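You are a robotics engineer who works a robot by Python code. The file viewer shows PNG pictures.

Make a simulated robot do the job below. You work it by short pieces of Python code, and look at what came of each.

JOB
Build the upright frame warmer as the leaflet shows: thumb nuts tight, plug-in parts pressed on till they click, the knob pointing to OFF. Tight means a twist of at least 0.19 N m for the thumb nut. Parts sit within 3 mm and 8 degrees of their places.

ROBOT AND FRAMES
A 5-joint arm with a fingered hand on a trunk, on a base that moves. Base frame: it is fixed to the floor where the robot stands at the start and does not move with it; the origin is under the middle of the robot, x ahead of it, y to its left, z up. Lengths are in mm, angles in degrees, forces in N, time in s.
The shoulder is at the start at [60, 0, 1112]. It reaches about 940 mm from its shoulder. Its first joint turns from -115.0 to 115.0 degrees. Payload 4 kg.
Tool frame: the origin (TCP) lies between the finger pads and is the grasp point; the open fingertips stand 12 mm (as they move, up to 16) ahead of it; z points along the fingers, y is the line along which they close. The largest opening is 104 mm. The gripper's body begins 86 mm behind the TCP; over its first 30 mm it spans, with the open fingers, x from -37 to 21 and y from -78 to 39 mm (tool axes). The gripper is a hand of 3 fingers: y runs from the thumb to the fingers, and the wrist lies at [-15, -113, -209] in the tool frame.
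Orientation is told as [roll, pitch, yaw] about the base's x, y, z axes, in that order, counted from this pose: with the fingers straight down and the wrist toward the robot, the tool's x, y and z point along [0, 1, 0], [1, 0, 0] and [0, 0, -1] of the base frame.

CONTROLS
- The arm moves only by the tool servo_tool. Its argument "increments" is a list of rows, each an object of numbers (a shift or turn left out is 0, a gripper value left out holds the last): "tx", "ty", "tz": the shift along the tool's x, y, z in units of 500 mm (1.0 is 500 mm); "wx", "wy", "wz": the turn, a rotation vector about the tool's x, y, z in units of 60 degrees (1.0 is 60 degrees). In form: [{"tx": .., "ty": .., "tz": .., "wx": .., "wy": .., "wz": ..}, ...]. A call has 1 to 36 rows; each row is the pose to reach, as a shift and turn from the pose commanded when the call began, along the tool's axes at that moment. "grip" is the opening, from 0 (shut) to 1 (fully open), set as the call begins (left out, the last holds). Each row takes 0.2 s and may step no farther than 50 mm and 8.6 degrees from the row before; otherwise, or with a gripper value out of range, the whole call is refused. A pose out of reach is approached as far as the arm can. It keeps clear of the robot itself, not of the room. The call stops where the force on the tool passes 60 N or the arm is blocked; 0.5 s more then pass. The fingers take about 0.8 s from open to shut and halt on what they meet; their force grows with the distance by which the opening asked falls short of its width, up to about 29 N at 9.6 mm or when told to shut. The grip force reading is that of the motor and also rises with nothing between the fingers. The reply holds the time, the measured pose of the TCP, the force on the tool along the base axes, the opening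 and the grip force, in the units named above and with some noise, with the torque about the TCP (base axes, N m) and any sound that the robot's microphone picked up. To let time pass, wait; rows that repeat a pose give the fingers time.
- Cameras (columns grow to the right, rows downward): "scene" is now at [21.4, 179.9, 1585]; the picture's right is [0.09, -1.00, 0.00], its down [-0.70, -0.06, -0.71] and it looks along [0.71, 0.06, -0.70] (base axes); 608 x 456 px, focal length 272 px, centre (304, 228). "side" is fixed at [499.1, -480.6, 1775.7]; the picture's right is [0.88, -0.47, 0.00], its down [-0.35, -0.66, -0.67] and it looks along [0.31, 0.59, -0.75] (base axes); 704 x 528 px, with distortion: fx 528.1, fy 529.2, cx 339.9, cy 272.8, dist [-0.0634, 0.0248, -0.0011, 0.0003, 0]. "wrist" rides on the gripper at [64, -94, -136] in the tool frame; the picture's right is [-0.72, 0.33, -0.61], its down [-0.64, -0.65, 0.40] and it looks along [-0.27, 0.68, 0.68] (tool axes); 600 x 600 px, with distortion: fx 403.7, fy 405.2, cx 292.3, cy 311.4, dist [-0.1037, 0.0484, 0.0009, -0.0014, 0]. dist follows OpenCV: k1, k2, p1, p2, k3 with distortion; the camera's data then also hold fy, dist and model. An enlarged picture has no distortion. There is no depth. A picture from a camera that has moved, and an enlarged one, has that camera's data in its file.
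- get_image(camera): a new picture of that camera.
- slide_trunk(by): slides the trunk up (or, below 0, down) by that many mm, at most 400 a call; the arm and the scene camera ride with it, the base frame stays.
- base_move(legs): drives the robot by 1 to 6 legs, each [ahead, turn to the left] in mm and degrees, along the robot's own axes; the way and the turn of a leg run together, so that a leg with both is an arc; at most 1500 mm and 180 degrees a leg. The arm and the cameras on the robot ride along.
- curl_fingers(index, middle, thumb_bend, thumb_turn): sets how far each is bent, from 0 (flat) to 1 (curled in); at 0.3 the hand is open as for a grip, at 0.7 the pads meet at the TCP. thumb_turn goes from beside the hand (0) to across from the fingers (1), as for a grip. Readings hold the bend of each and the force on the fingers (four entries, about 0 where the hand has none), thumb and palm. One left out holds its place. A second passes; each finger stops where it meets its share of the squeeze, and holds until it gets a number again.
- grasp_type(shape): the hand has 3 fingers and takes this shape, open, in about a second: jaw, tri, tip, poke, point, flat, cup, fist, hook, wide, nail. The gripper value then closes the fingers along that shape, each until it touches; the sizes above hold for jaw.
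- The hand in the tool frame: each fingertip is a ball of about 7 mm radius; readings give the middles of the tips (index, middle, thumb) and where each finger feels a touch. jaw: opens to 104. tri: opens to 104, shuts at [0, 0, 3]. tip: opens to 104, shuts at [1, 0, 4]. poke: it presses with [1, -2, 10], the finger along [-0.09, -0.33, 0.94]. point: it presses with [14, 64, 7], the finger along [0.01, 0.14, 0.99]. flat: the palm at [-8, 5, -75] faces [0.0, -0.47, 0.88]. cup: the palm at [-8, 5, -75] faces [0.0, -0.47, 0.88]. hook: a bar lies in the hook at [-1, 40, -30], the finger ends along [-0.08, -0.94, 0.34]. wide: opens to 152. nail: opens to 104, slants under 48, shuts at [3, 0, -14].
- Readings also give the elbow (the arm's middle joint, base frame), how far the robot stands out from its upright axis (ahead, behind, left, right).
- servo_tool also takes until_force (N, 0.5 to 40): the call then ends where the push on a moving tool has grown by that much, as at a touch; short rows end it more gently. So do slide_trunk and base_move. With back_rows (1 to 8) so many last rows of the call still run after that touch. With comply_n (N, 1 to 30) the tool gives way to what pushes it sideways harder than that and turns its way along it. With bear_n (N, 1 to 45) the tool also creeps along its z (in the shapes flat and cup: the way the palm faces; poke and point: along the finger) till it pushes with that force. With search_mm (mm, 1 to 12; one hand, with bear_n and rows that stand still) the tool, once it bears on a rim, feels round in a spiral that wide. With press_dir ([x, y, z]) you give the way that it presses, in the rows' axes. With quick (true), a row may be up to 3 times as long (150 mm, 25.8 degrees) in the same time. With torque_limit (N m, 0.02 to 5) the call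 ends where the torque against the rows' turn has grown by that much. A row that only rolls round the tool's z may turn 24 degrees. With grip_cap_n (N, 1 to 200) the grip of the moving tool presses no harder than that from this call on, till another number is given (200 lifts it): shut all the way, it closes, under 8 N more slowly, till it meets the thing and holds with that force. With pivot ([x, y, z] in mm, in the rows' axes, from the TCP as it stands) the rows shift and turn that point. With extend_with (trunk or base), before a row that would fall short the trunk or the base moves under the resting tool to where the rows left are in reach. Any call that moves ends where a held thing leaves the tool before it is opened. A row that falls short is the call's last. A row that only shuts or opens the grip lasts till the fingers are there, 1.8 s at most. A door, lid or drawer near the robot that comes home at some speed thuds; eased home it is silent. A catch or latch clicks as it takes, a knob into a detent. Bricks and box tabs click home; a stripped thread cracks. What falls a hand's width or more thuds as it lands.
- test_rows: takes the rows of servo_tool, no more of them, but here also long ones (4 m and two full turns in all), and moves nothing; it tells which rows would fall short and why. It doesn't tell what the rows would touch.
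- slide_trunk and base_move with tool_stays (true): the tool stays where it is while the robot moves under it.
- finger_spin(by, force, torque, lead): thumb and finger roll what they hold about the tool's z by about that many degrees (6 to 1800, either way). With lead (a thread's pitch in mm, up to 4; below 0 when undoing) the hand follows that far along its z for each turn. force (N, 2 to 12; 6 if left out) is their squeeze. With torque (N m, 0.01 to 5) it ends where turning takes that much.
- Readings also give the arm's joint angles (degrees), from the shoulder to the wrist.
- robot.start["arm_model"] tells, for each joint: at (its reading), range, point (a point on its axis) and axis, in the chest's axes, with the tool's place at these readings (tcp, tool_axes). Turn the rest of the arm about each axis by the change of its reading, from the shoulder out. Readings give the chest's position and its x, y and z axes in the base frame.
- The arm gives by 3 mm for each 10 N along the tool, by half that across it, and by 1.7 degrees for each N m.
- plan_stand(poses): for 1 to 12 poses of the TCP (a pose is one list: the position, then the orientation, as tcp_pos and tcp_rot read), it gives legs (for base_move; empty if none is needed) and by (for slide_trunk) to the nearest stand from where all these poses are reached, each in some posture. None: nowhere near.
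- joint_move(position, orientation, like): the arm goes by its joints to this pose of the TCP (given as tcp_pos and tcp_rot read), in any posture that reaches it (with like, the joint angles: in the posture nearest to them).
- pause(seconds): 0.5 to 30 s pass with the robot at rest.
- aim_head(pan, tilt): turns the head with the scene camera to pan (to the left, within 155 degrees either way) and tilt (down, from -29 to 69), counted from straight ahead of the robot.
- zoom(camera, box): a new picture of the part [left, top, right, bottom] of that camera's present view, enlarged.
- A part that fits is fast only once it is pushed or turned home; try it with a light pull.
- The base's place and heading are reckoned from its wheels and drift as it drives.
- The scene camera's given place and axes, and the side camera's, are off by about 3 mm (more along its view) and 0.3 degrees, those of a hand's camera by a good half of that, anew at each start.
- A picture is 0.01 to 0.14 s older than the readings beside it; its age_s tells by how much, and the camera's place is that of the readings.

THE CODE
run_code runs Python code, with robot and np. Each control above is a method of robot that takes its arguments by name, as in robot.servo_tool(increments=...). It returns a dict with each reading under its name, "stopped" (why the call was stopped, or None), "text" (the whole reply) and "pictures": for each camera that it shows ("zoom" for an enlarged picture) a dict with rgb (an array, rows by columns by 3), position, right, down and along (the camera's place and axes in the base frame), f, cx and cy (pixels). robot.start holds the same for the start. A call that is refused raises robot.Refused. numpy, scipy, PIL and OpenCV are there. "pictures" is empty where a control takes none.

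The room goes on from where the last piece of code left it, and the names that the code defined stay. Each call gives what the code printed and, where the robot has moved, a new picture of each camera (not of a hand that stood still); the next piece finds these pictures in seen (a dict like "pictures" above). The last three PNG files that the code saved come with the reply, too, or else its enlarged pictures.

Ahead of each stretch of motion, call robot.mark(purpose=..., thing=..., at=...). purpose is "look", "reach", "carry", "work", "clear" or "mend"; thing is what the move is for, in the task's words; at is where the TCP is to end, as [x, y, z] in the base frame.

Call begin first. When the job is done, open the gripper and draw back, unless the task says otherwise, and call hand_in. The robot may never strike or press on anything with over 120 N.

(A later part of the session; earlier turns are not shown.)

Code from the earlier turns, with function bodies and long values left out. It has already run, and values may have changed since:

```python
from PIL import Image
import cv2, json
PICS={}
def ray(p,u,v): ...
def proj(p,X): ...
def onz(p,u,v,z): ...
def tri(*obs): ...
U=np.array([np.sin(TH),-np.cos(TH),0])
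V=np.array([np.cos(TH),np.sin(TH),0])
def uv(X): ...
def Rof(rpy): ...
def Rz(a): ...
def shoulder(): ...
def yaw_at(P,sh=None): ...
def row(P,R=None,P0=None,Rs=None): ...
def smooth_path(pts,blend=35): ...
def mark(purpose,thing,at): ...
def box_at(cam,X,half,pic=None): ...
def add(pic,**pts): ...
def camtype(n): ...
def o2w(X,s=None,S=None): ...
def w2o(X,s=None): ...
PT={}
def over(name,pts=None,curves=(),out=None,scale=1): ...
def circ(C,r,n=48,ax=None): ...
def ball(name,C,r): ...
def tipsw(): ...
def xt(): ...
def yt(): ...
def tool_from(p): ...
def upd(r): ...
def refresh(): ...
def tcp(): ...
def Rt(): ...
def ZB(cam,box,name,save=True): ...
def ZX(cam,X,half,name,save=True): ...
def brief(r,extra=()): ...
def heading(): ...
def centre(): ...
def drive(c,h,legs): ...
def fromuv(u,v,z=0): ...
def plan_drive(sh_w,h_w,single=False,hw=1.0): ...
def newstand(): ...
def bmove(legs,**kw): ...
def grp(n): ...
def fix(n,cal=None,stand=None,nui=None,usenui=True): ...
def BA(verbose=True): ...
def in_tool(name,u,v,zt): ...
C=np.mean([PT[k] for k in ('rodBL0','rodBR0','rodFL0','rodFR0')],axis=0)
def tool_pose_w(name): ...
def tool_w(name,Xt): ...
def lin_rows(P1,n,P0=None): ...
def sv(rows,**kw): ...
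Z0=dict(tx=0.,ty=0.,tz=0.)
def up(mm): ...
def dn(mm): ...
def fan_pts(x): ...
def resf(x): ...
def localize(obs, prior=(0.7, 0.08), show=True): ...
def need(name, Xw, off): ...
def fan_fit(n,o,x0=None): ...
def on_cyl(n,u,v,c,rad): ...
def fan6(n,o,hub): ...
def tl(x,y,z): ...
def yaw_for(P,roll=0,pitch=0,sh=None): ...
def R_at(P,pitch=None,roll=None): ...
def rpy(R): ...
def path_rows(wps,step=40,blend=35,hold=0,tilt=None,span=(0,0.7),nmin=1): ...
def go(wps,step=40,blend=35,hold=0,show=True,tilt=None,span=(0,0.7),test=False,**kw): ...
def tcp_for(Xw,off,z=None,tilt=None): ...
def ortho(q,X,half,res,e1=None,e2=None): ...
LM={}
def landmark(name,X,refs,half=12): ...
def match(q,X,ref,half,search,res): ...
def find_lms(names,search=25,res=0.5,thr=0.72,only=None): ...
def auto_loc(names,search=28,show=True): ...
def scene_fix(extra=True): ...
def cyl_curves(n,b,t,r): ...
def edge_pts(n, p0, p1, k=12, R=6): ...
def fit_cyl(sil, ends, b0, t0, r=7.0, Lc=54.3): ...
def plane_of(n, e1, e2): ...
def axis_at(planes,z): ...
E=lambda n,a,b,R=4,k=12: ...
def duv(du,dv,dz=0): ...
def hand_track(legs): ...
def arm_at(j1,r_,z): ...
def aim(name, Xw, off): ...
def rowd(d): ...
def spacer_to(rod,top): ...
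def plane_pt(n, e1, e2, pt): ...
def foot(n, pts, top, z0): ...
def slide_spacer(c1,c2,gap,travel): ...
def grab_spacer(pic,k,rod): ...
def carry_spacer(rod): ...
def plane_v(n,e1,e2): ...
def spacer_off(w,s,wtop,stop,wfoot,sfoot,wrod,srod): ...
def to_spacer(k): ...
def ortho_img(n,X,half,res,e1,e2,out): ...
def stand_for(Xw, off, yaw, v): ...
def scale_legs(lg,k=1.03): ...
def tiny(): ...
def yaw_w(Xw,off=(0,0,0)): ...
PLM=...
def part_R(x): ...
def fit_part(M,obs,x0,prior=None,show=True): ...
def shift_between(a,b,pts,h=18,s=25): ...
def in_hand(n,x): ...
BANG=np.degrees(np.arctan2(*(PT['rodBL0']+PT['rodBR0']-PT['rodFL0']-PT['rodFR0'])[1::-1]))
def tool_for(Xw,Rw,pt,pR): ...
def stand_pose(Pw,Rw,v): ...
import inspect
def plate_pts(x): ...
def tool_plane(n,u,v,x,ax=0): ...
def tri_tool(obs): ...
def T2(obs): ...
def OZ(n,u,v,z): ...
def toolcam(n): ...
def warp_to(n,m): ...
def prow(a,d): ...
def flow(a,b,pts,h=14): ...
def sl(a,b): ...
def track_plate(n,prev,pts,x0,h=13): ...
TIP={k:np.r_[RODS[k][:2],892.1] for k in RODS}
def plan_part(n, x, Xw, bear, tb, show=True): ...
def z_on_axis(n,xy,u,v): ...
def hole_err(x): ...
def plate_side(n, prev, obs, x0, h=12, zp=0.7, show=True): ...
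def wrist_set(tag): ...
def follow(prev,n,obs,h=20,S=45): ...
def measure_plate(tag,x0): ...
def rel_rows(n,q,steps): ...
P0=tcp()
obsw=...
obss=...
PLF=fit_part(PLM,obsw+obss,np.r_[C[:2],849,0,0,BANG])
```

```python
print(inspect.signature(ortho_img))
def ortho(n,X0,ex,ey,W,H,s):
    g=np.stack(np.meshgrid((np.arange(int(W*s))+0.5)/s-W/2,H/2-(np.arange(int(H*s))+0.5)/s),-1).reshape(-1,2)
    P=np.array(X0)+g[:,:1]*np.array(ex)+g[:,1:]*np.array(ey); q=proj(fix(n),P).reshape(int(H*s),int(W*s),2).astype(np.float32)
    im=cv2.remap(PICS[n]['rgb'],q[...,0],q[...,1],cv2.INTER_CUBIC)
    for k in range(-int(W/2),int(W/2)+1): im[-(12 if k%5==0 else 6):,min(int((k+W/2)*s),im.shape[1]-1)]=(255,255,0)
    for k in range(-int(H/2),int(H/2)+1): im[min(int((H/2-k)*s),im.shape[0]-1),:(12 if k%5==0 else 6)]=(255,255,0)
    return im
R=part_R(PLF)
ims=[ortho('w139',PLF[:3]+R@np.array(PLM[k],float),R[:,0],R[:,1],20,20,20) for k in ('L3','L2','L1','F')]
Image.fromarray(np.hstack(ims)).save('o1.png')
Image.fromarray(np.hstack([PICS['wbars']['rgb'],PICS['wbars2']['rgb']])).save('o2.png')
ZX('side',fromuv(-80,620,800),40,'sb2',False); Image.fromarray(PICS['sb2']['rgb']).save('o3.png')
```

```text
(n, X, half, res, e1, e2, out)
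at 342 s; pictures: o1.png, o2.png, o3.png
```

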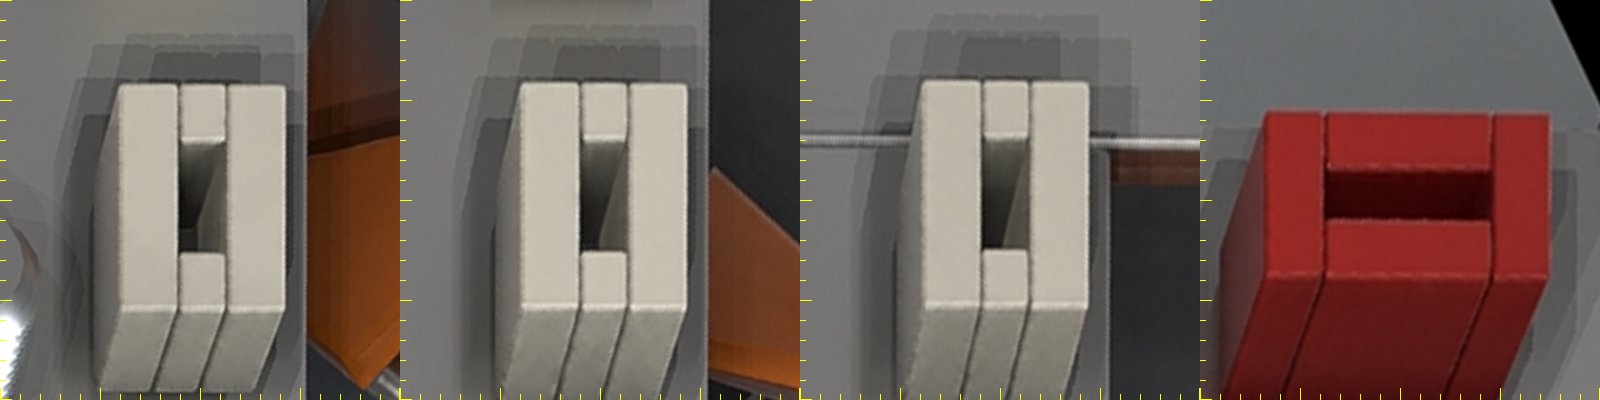

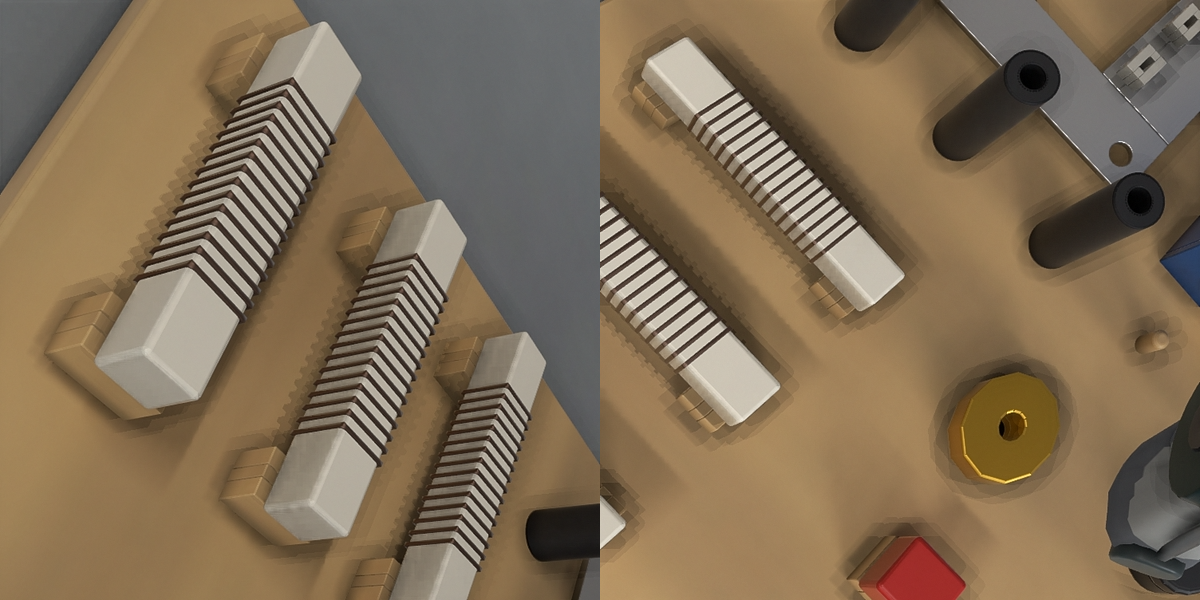

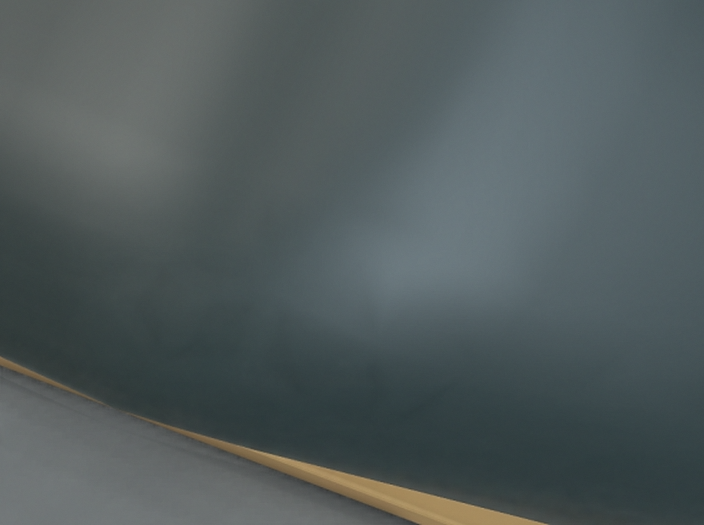

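```python
def boxc(c,L,W,H,ex=U,ey=V):
    ex=np.array(ex);ey=np.array(ey);ez=np.array([0,0,1.]); c=np.array(c,float)
    t=[c+a*L/2*ex+b*W/2*ey for a,b in ((-1,-1),(1,-1),(1,1),(-1,1),(-1,-1))]
    return [np.array(t),np.array(t)-ez*H]+[np.array([p,p-ez*H]) for p in t[:4]]
BARS=[fromuv(-114.5,v,806.5) for v in (654.3,621.3,588.5)]
cur=sum([boxc(c,76,10,12) for c in BARS],[])
over('wbars',None,cur,out='o1',scale=1.5); over('sb1',None,cur,out='o2',scale=1.5); over('w96',None,cur,out='o3',scale=1.5)
```

```text
at 342 s; pictures: o1.png, o2.png, o3.png
```

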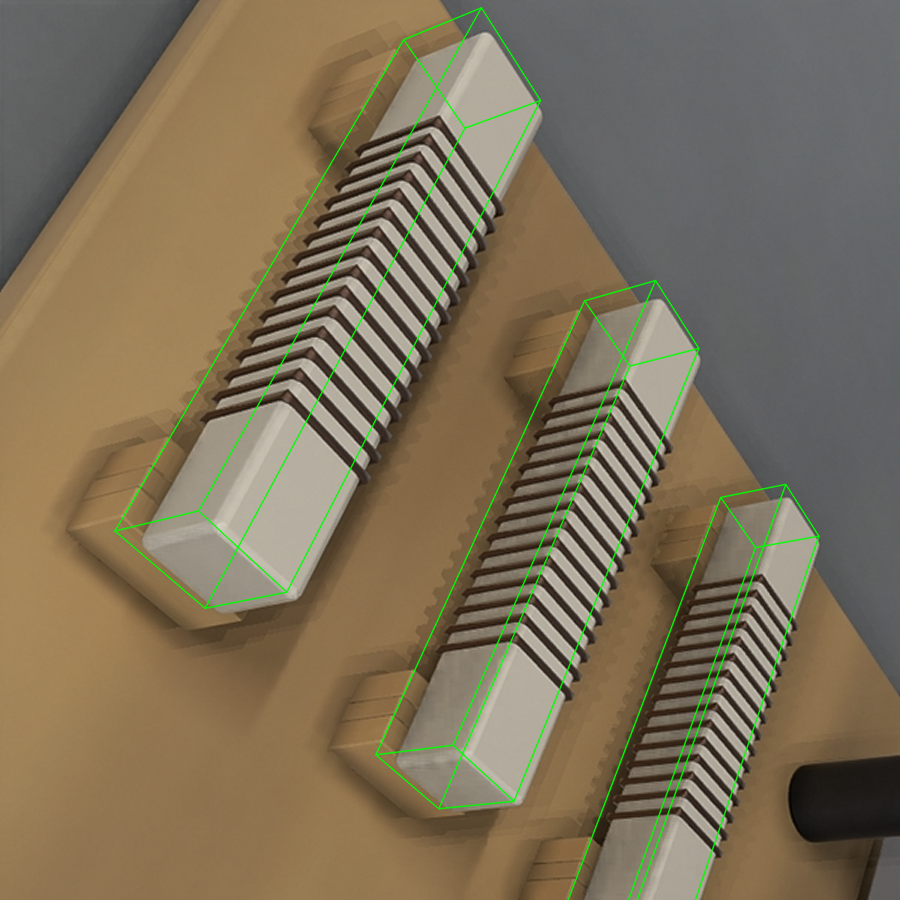

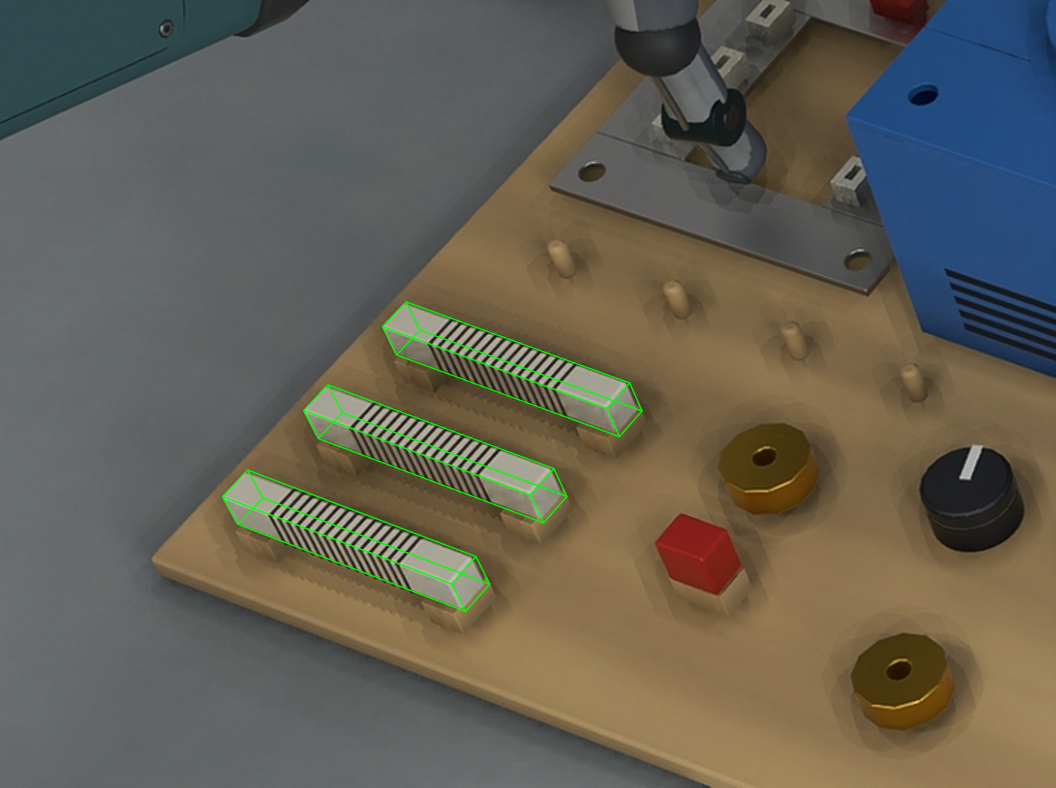

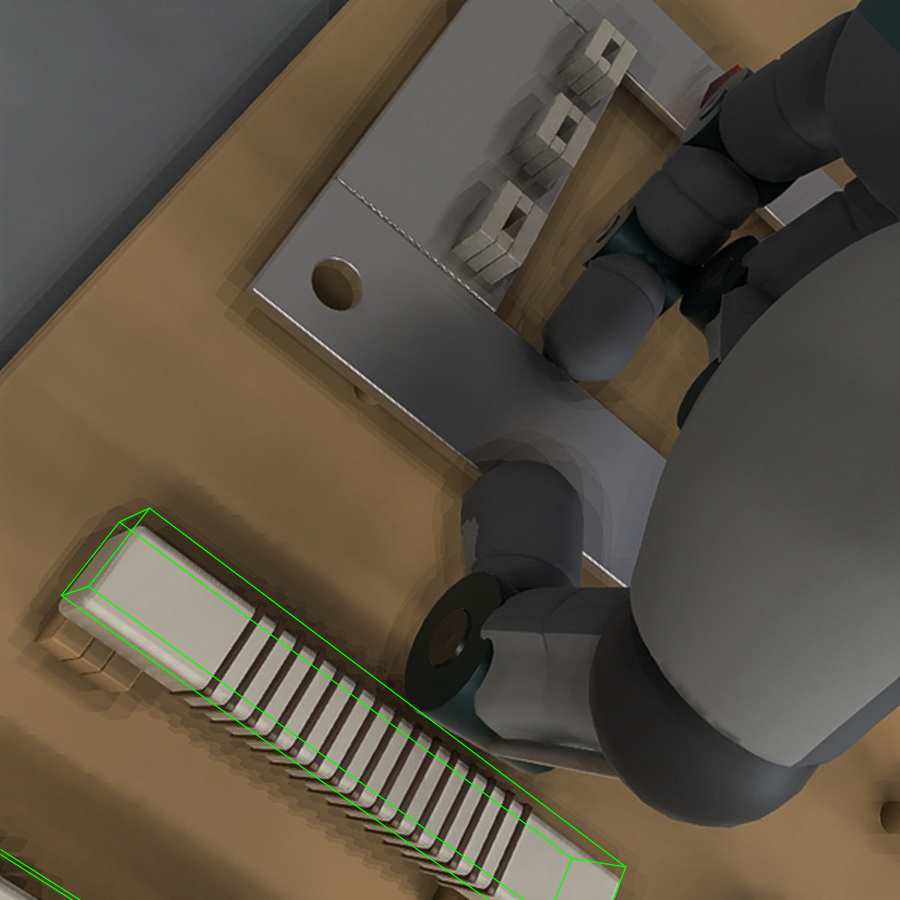

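```python
ims=[]
for n in ('w60','w65','w53','w38'):
    ims.append(PICS[n]['rgb']); print(n,PICS[n]['st']['fingertips'],PICS[n]['f'])
Image.fromarray(np.vstack([np.hstack(ims[:2]),np.hstack(ims[2:])])).save('o1.png')
s=1/1.5
for p in ((682,514),(725,529),(700,561),(656,545)): print(uv(OZ('sb1',p[0]*s,p[1]*s,806.3)))
over('sb1',None,boxc(fromuv(-24.5,622,806.3),14,10,12),out='o2',scale=2)
```

```text
w60 [[5.6, 8.0, 4.7], [-11.1, 8.5, 4.1], [0.0, -11.3, 2.5]] 1309.1
w65 [[7.5, 6.6, 4.3], [-11.0, 11.0, 3.8], [0.2, -10.7, 2.7]] 1309.1
w53 [[0.7, 10.8, 4.8], [-8.0, -2.9, -53.2], [0.1, -11.5, 3.0]] 1067.7
w38 [[3.5, 12.0, -12.7], [-9.3, -3.3, -58.1], [3.1, -14.8, -15.0]] 1397.9
[-34.7  626.86 806.3 ]
[-20.94 627.12 806.3 ]
[-20.44 615.54 806.3 ]
[-34.58 615.42 806.3 ]
at 342 s; pictures: o1.png, o2.png
```

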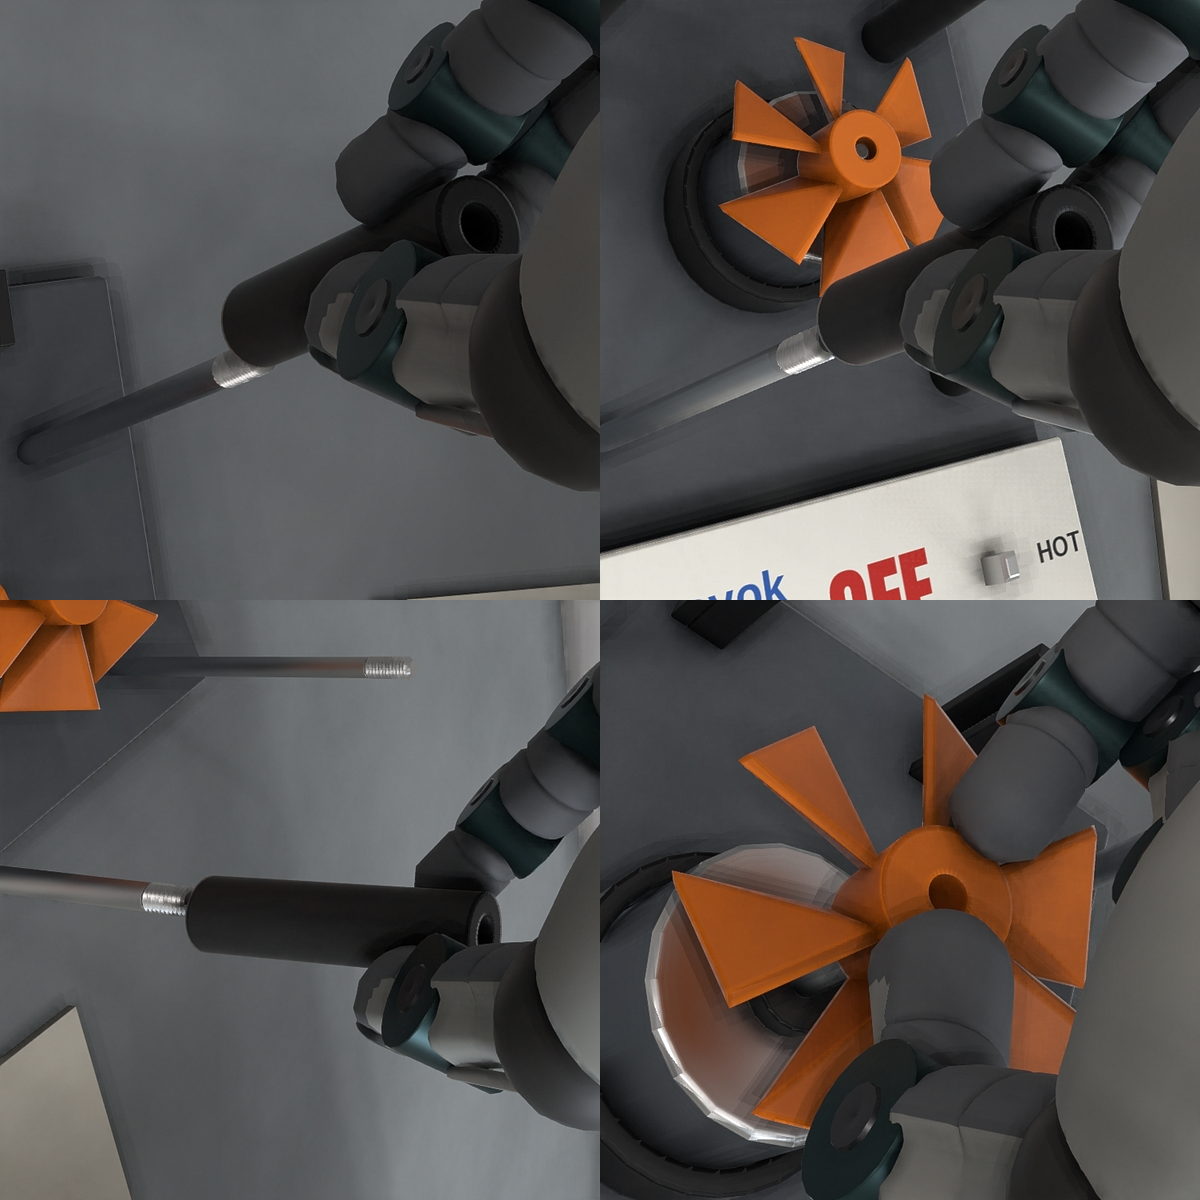

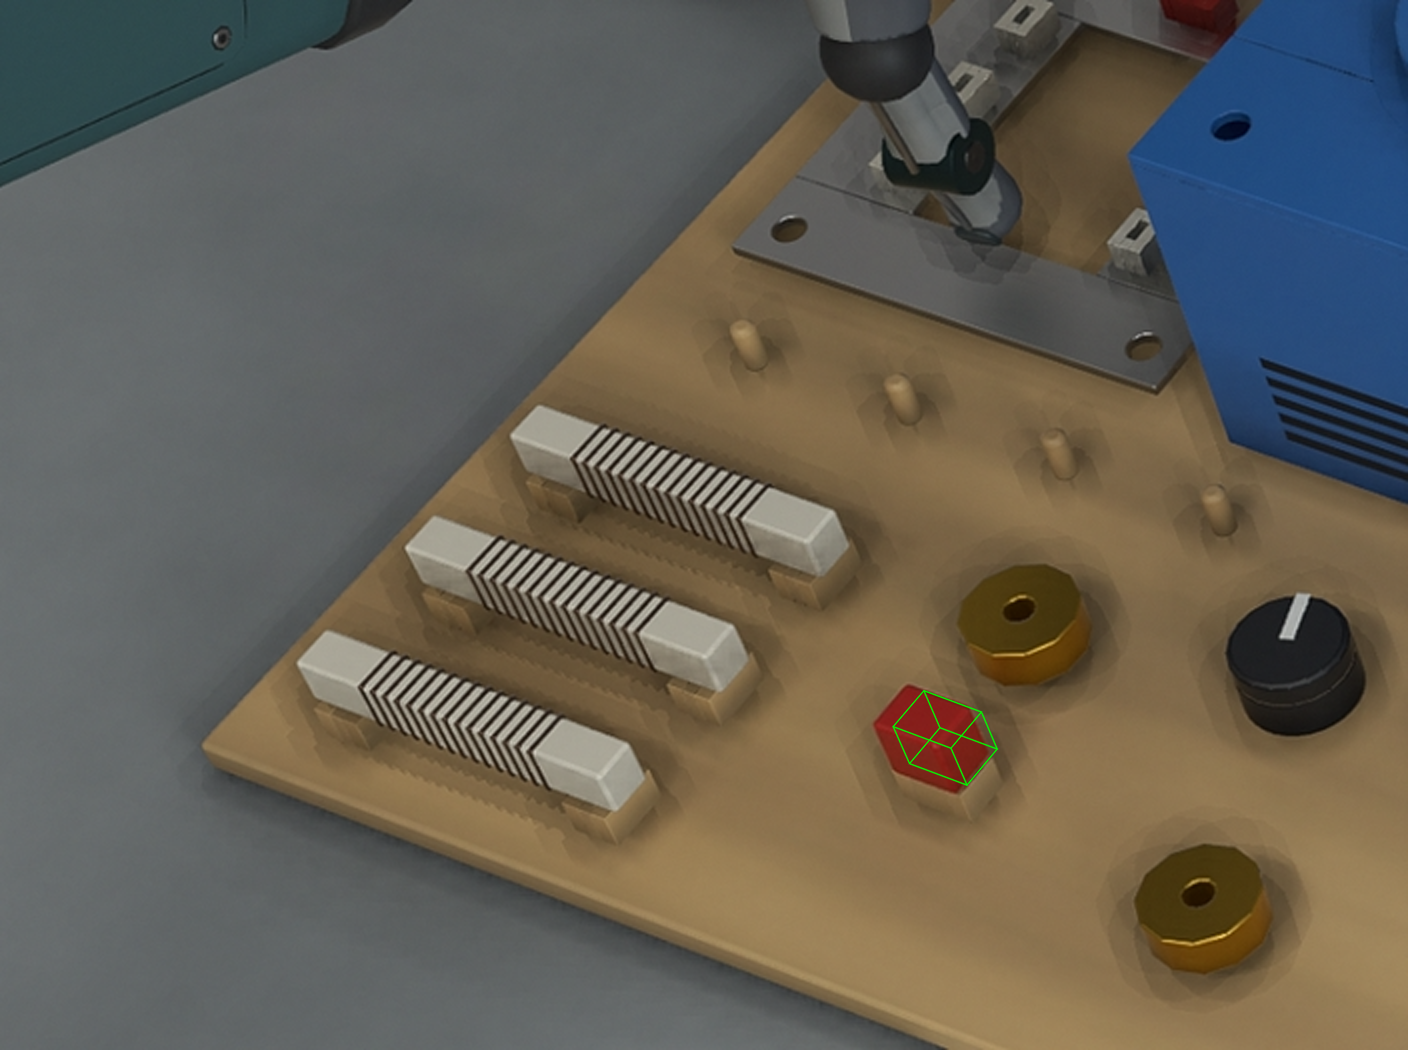

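```python
a=tool_plane('w60',416,68,14.0); print('index DIP',a,'slant',-sl(a,[5.6,8.0,4.7+1]))
a=tool_plane('w60',372,305,8.7); print('thumb IP',a,'slant',sl(a,[0,-11.3,2.5+1]))
a=tool_plane('w97',374,157,14.3); print('y=24 index DIP',a,'slant',-sl(a,[6.1,24,4.1+1]))
a=tool_plane('s97',413,253,-19.5); print('y=24 middle DIP',a,'slant',-sl(a,[-11.4,24.4,4.4+1]))
a=tool_plane('s97',368,243,-2.2); print('y=24 index DIP (side)',a)
a=tool_plane('w97',297,398,8.7); print('y=24 thumb IP',a,'slant',sl(a,[0,-24.4,3+1]))
# fuse: corners in the side picture (2x) and scene
s=0.5
top=[(908,685),(967,706),(935,747),(874,725)]; bot=[(989,752),(958,793),(890,769)]
for z in (806,808,810,812):
    T=[uv(OZ('sb1',p[0]*s,p[1]*s,z)) for p in top]; print(z,np.mean(T,0).round(1),np.round(T[1][0]-T[0][0],1),np.round(T[0][1]-T[3][1],1))
print([uv(OZ('sb1',p[0]*s,p[1]*s,794)).round(1) for p in bot]); print(uv(PT['fuse']))
```

```text
index DIP [14.   14.34 -7.3 ] slant 26.0
thumb IP [  8.7  -22.5  -14.78] slant 31.5
y=24 index DIP [14.3  26.7  -9.63] slant 10.4
y=24 middle DIP [-19.5   33.89  -6.43] slant 38.7
y=24 index DIP (side) [ -2.2   27.96 -10.57]
y=24 thumb IP [  8.7  -35.23 -14.75] slant 30.0
806 [-28.  621.5 806. ] 14.2 11.1
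808 [-26.5 620.4 808. ] 14.2 11.1
810 [-25.  619.3 810. ] 14.2 11.1
812 [-23.6 618.2 812. ] 14.1 11.0
[array([-18.4, 625.8, 794. ]), array([-17.8, 614.7, 794. ]), array([-34.2, 614.4, 794. ])]
[-24.25 622.18 807.55]
at 342 s; pictures: none, as the robot has not moved
```

```python
BARS=[fromuv(-114.5,v,806.3) for v in (588.5,621.3,654.3)]
s=stand_for(BARS[0],[-2.5,0,0],38.7,5); print(uv(s))
legs=scale_legs(plan_drive(s,-52)); print(hand_track(legs))
mark('reach','heater bar',tcp_for(BARS[0],[-2.5,0,0],z=808))
bmove(legs); scene_fix()
print('yaw there',yaw_w(BARS[0],[-2.5,0,0]))
```

```text
[-101.9    5.     0. ]
legs [[-350.1, -7.44], [-350.1, 2.2]] end heading -53.1 centre uv [-161.86    5.75] max v 5.7
[[ 362.  529.]
 [ 290.  529.]
 [ 217.  531.]
 [ 145.  536.]
 [  49.  539.]
 [ -46.  542.]
 [-141.  544.]
 [-237.  545.]]
t=345.9 P=[287.79 514.85 920.74] (read [289.4, 514.7, 921.7]) rot=[0.3, 0.3, 47.9] F=[0.1, -0.8, -0.3] T=[0.02, 0.01, 0.0] w=29.0 g=0.1 ff=[0.0, 0.1, 0.1, 0.1, 0.0, 0.1] tips=[[2.8, 21.5, -13.8], [-9.3, -5.5, -46.9], [2.9, -22.1, -13.8]] stopped=None joint angles=[-101.0, 28.9, 0.0, 114.0, 0.0, 0.4, 0.4] robot x, y, heading=[-103.0, 140.2, -52.9]
   shoulder uv [-106.08    3.58 1111.46] heading -52.77027519620277
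Traceback (most recent call last):
  File "code61", line 41, in auto_loc
    o=find_lms(names,se)
  File "code61", line 33, in find_lms
    ms=[m for m in (match(q,l['X'],r_,l['half'],search,res) for r_ in refs) if m]
                   ^^^^^^^^^^^^^^^^^^^^^^^^^^^^^^^^^^^^^^^^^^^^^^^^^^^^^^^^
  File "code61", line 33, in <genexpr>
    ms=[m for m in (match(q,l['X'],r_,l['half'],search,res) for r_ in refs) if m]
                    ~~~~~^^^^^^^^^^^^^^^^^^^^^^^^^^^^^^^^^^
  File "code61", line 12, in match
    t,ok=ortho(fix(ref),X,half,res)
         ~~~~~^^^^^^^^^^^^^^^^^^^^^
TypeError: ortho() missing 3 required positional arguments: 'W', 'H', and 's'
at 346 s; pictures: scene, wrist, side, 861_zoom.png, 863_zoom.png
```

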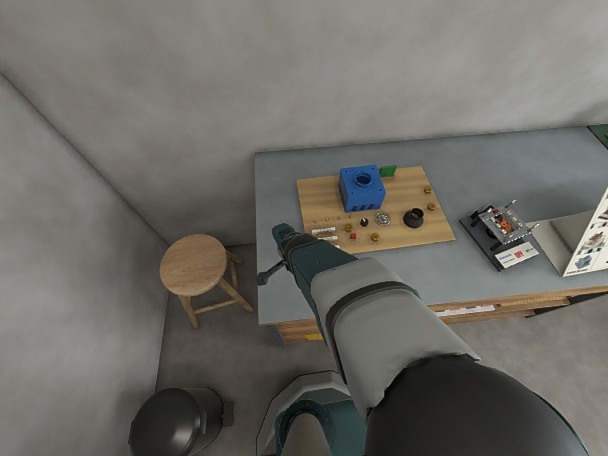

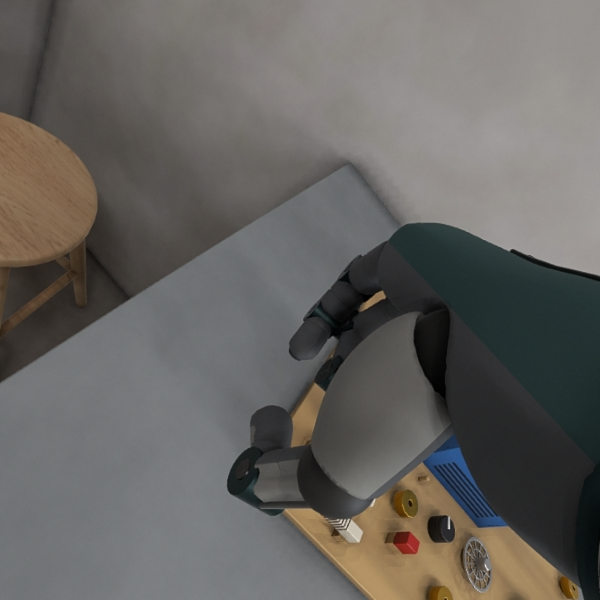

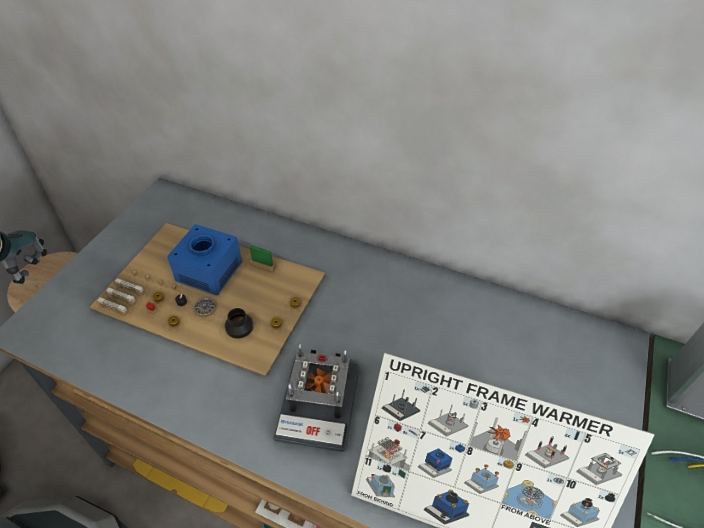

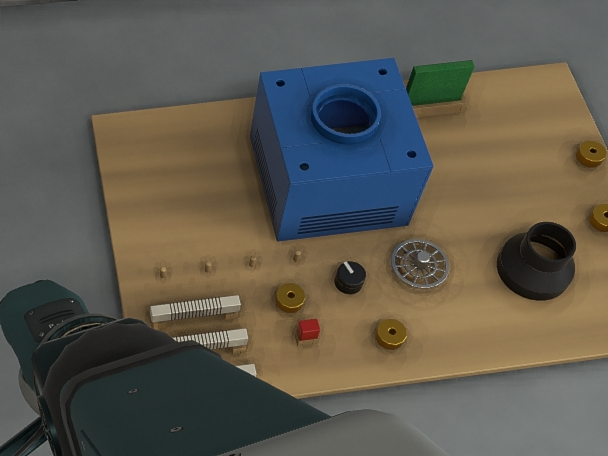

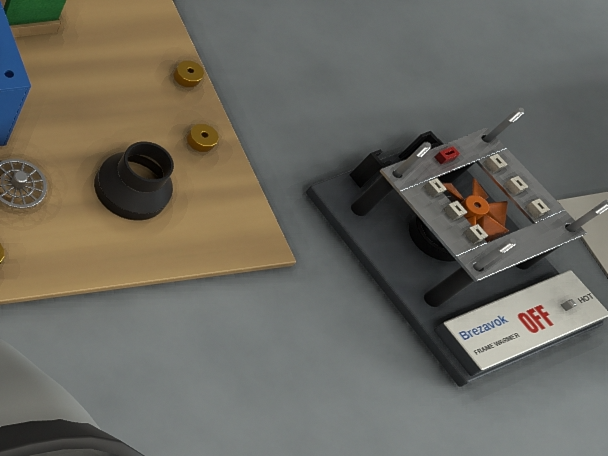

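```python
import linecache
src=''.join(linecache.getlines('code61'))
ortho2=ortho
exec(src[:src.index('LM={}')])
for k,l in LM.items(): l['refs']=[r_ for r_ in l['refs'] if r_ not in ('cb1','sb2')]
scene_fix()
print('yaw there',yaw_w(BARS[0],[-2.5,0,0]))
ZX('side',np.r_[C[:2],855],58.7,'sPlate')
```

```text
stand [-12.67  21.84   1.54] n 20 res {'nut1': 0.2, 'nut2': 0.3, 'knob': 0.7, 'hFL': 0.4, 'hFR': 0.1, 'grille': 0.9, 'fuse': 0.4, 'nut4': 0.1, 'hBL': 0.3, 'bBR': 1.1, 'bBL': 0.4, 'fholder': 1.6, 'nut3': 0.2, 'bFR': 1.0, 'Brez': 2.2, 'OFF': 2.4}
   shoulder uv [-123.02   -1.13 1111.46] heading -51.23
yaw there 36.648020643477025
at 346 s; pictures: sPlate.png
```

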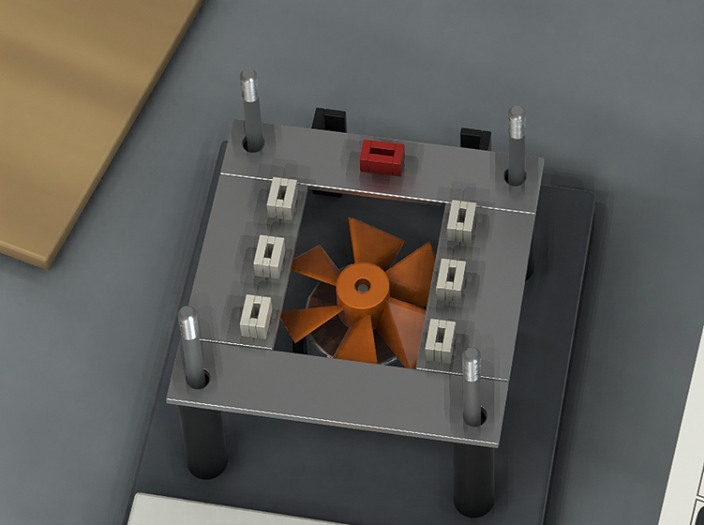

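```python
Pg=tcp_for(BARS[0],[-2.5,0,0],z=807.6,tilt=[0,0]); mark('reach','heater bar',Pg)
r=upd(robot.grasp_type(shape='jaw'))
go([Pg+[0,0,60],Pg+[0,0,17]],step=25,blend=30,hold=3,grip=0.18,tilt=[0,0],grip_cap_n=15)
ZB('wrist',[140,330,340,530],'w140'); ZX('side',BARS[0],58.7,'s140')
over('w140',None,sum([boxc(c,76,10,12) for c in BARS],[]),out='o1')
```

```text
t=349.5 P=[405.54 441.72 824.38] (read [406.5, 440.9, 824.8]) rot=[-0.1, 0.0, 35.0] F=[0.8, -0.7, -0.4] T=[-0.01, 0.02, -0.02] w=18.0 g=0.0 ff=[0.1, 0.0, 0.1, 0.0, 0.1, 0.1] tips=[[6.0, 16.5, 4.1], [-11.0, 16.5, 4.1], [0.4, -17.6, 2.5]] stopped=None
   >> mean force: [0.0, 0.14, 0.35]
   err [ 0.2  -1.09 -0.22]
at 350 s; pictures: scene, wrist, side, w140.png, s140.png, o1.png
```

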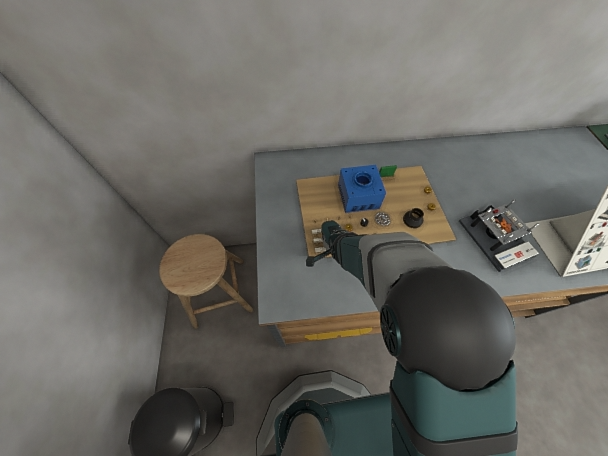

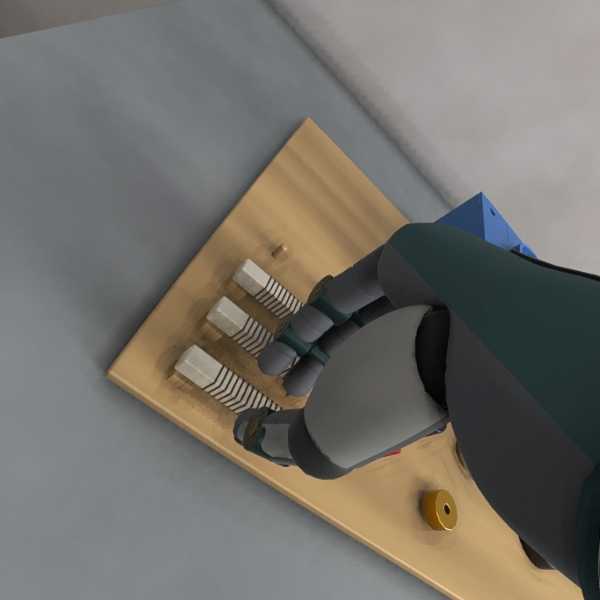

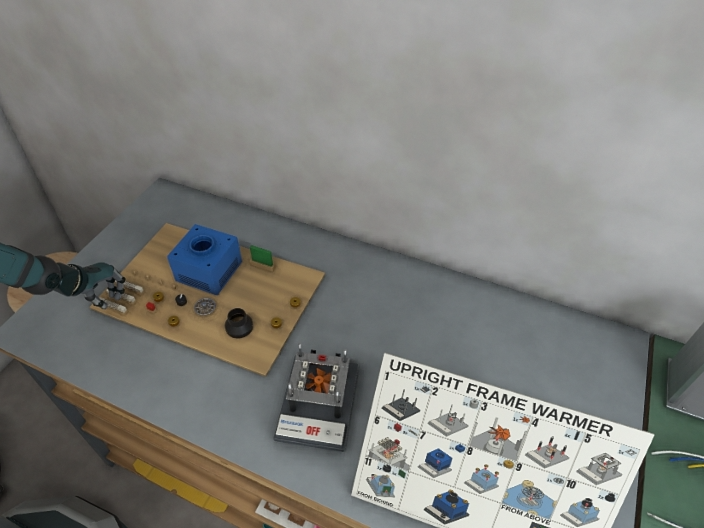

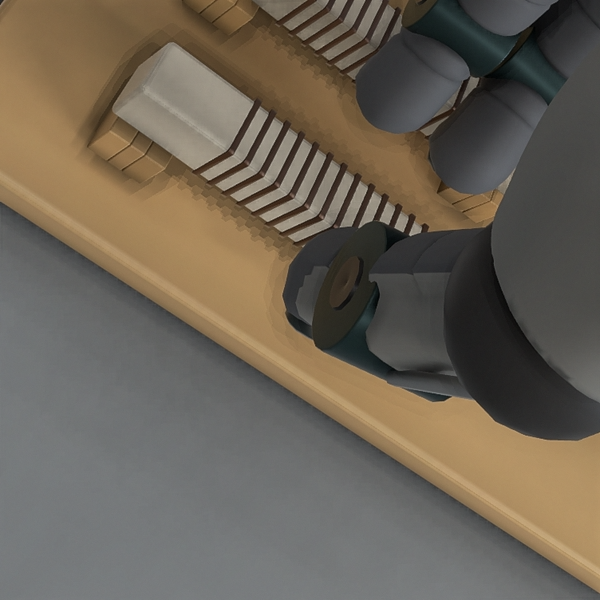

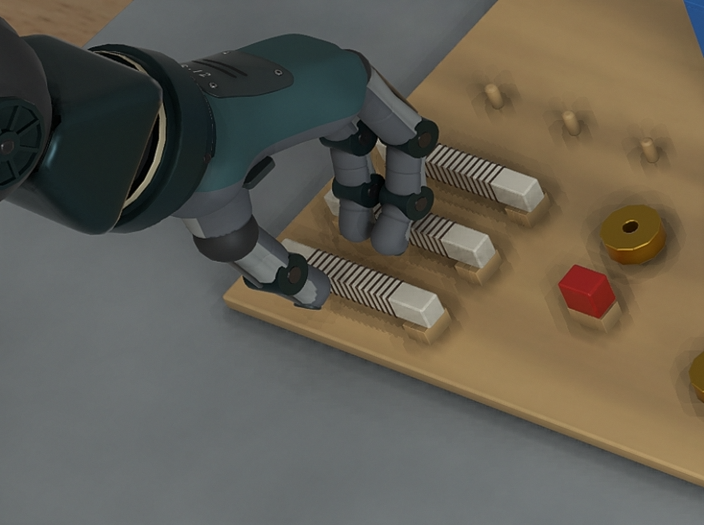

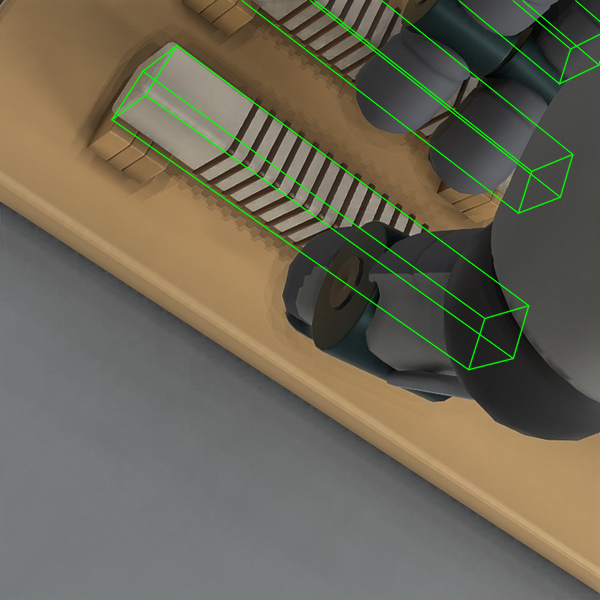

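```python
d=Pg-tcp()+xt()*0.4
r=sv([rowd([d[0],d[1],d[2]*0.4]),rowd([d[0],d[1],d[2]*0.8]),rowd(d),rowd(d)])
r=sv([Z0,Z0],grip=0)
ZB('wrist',[150,300,310,460],'w141',False)
ff=r['finger forces']; assert ff[0]>2 and ff[1]>2 and ff[4]>6,ff
mark('carry','heater bar',tcp()+[0,0,110])
r=sv([rowd([0,0,z]) for z in (2,5,9,14,20,20,20)],until_force=10)
ZB('wrist',[150,300,310,460],'w142'); ZX('side',BARS[0]+[0,0,15],58.7,'s142')
```

```text
t=350.8 P=[405.54 442.79 810.18] (read [406.3, 442.2, 810.5]) rot=[-0.1, -0.5, 35.0] F=[-1.1, -0.9, 5.9] T=[0.06, -0.18, -0.02] w=18.4 g=0.1 ff=[0.0, 5.6, 0.0, 0.0, 0.0, 0.0] tips=[[6.0, 16.5, 4.1], [-11.2, 14.9, 2.6], [0.4, -17.6, 2.5]] stopped=None
   >> touch: [-, [-11.4, 28.7, 3.0], -]
t=352.3 P=[406.99 441.22 811.19] (read [407.3, 442.4, 809.8]) rot=[-0.1, -0.5, 35.0] F=[1.7, -1.0, 4.9] T=[0.03, -0.14, -0.03] w=5.7 g=14.9 ff=[9.4, 9.4, 0.0, 0.1, 13.4, 0.0] tips=[[5.6, 8.2, 4.1], [-11.4, 10.1, 3.7], [-0.1, -10.1, 2.7]] stopped=None
   >> mean force: [0.14, 0.41, 5.37]
   >> touch: [[6.3, 3.9, 4.1], [-11.1, 25.3, 2.4], [0.4, -5.3, 3.0]]
t=353.9 P=[406.48 443.23 828.56] (read [405.6, 443.2, 828.3]) rot=[0.0, 0.0, 35.1] F=[0.2, -0.7, 0.3] T=[0.01, 0.01, 0.0] w=5.3 g=15.0 ff=[9.2, 4.6, 0.0, 0.0, 13.7, 0.1] tips=[[7.0, 9.2, 3.9], [-10.0, 9.8, 4.1], [-0.1, -10.1, 2.7]] stopped=None
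   >> mean force: [0.08, -0.23, 0.07]
   >> touch: [[5.8, 5.1, 4.6], [-11.4, 5.4, 2.8], [0.4, -5.7, 2.4]]
at 354 s; pictures: scene, wrist, side, w142.png, s142.png
```

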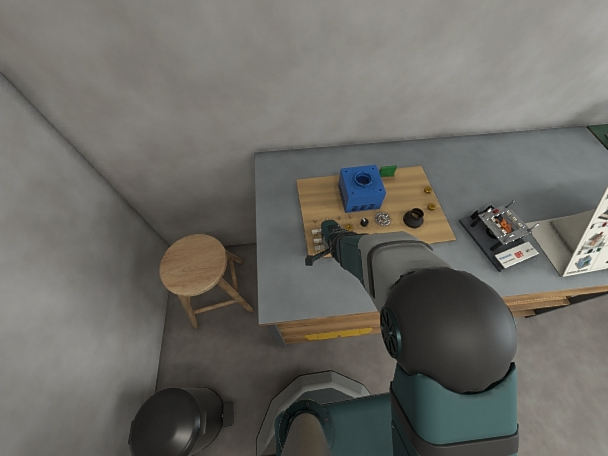

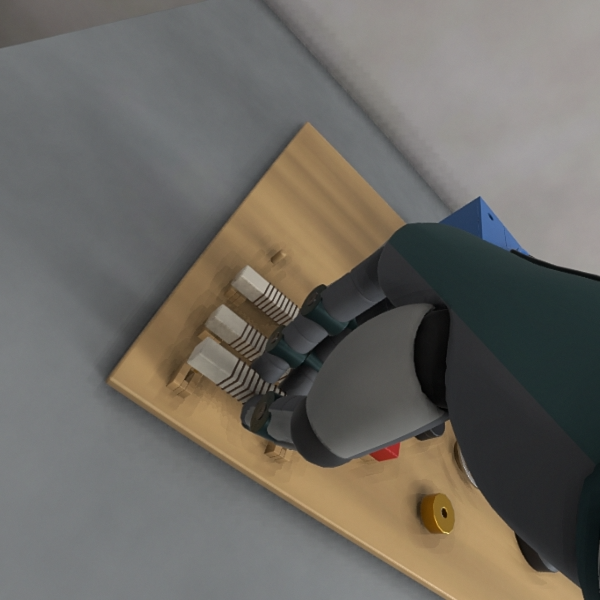

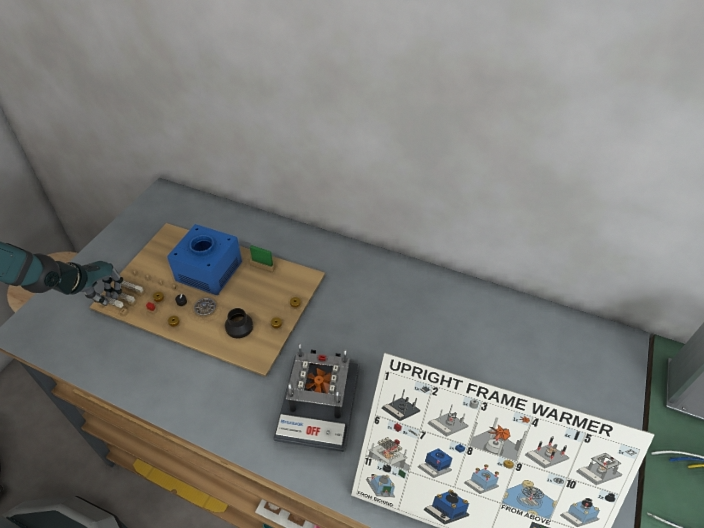

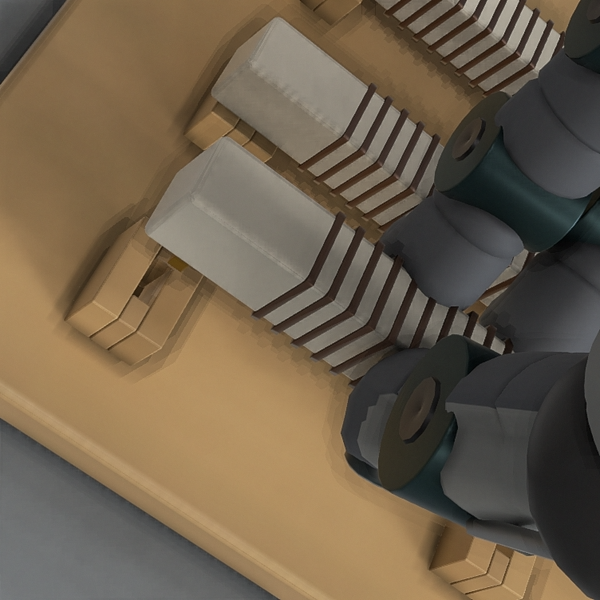

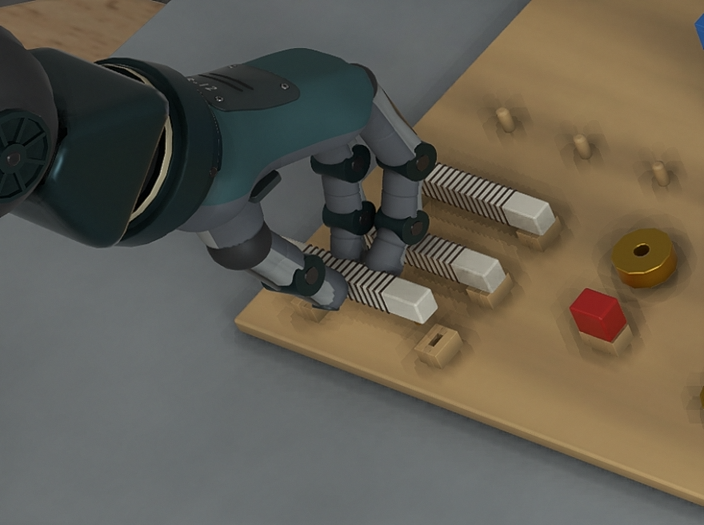

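```python
ZB('wrist',[160,325,260,425],'w143')
Image.fromarray(cv2.resize(PICS['w143']['rgb'][120:400,20:300],(840,840),interpolation=cv2.INTER_CUBIC)).save('o1.png')
```

```text
at 354 s; pictures: w143.png, o1.png
```

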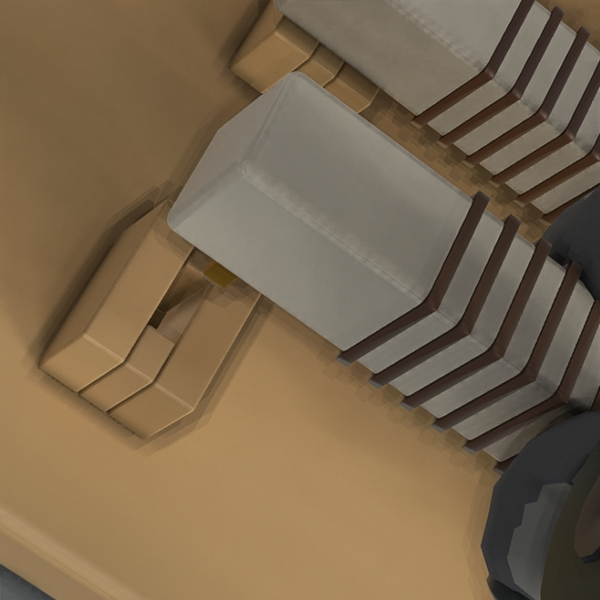

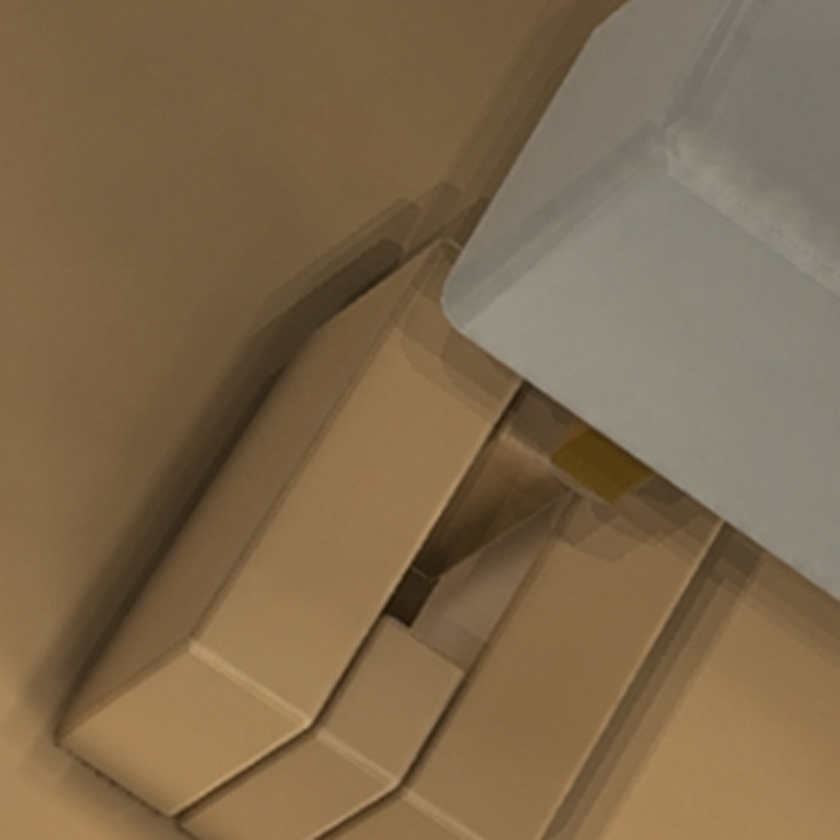

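```python
print(PICS['w143']['rgb'].shape, PICS['w143']['f'], PICS['w143']['cx'], PICS['w143']['cy'])
for n in ['w143','s142','leaf6']:
    Image.fromarray(PICS[n]['rgb']).save(n+'.png')
```

```text
(600, 600, 3) 2371.7 789.7 -77.9
at 354 s; pictures: w143.png, s142.png, leaf6.png
```

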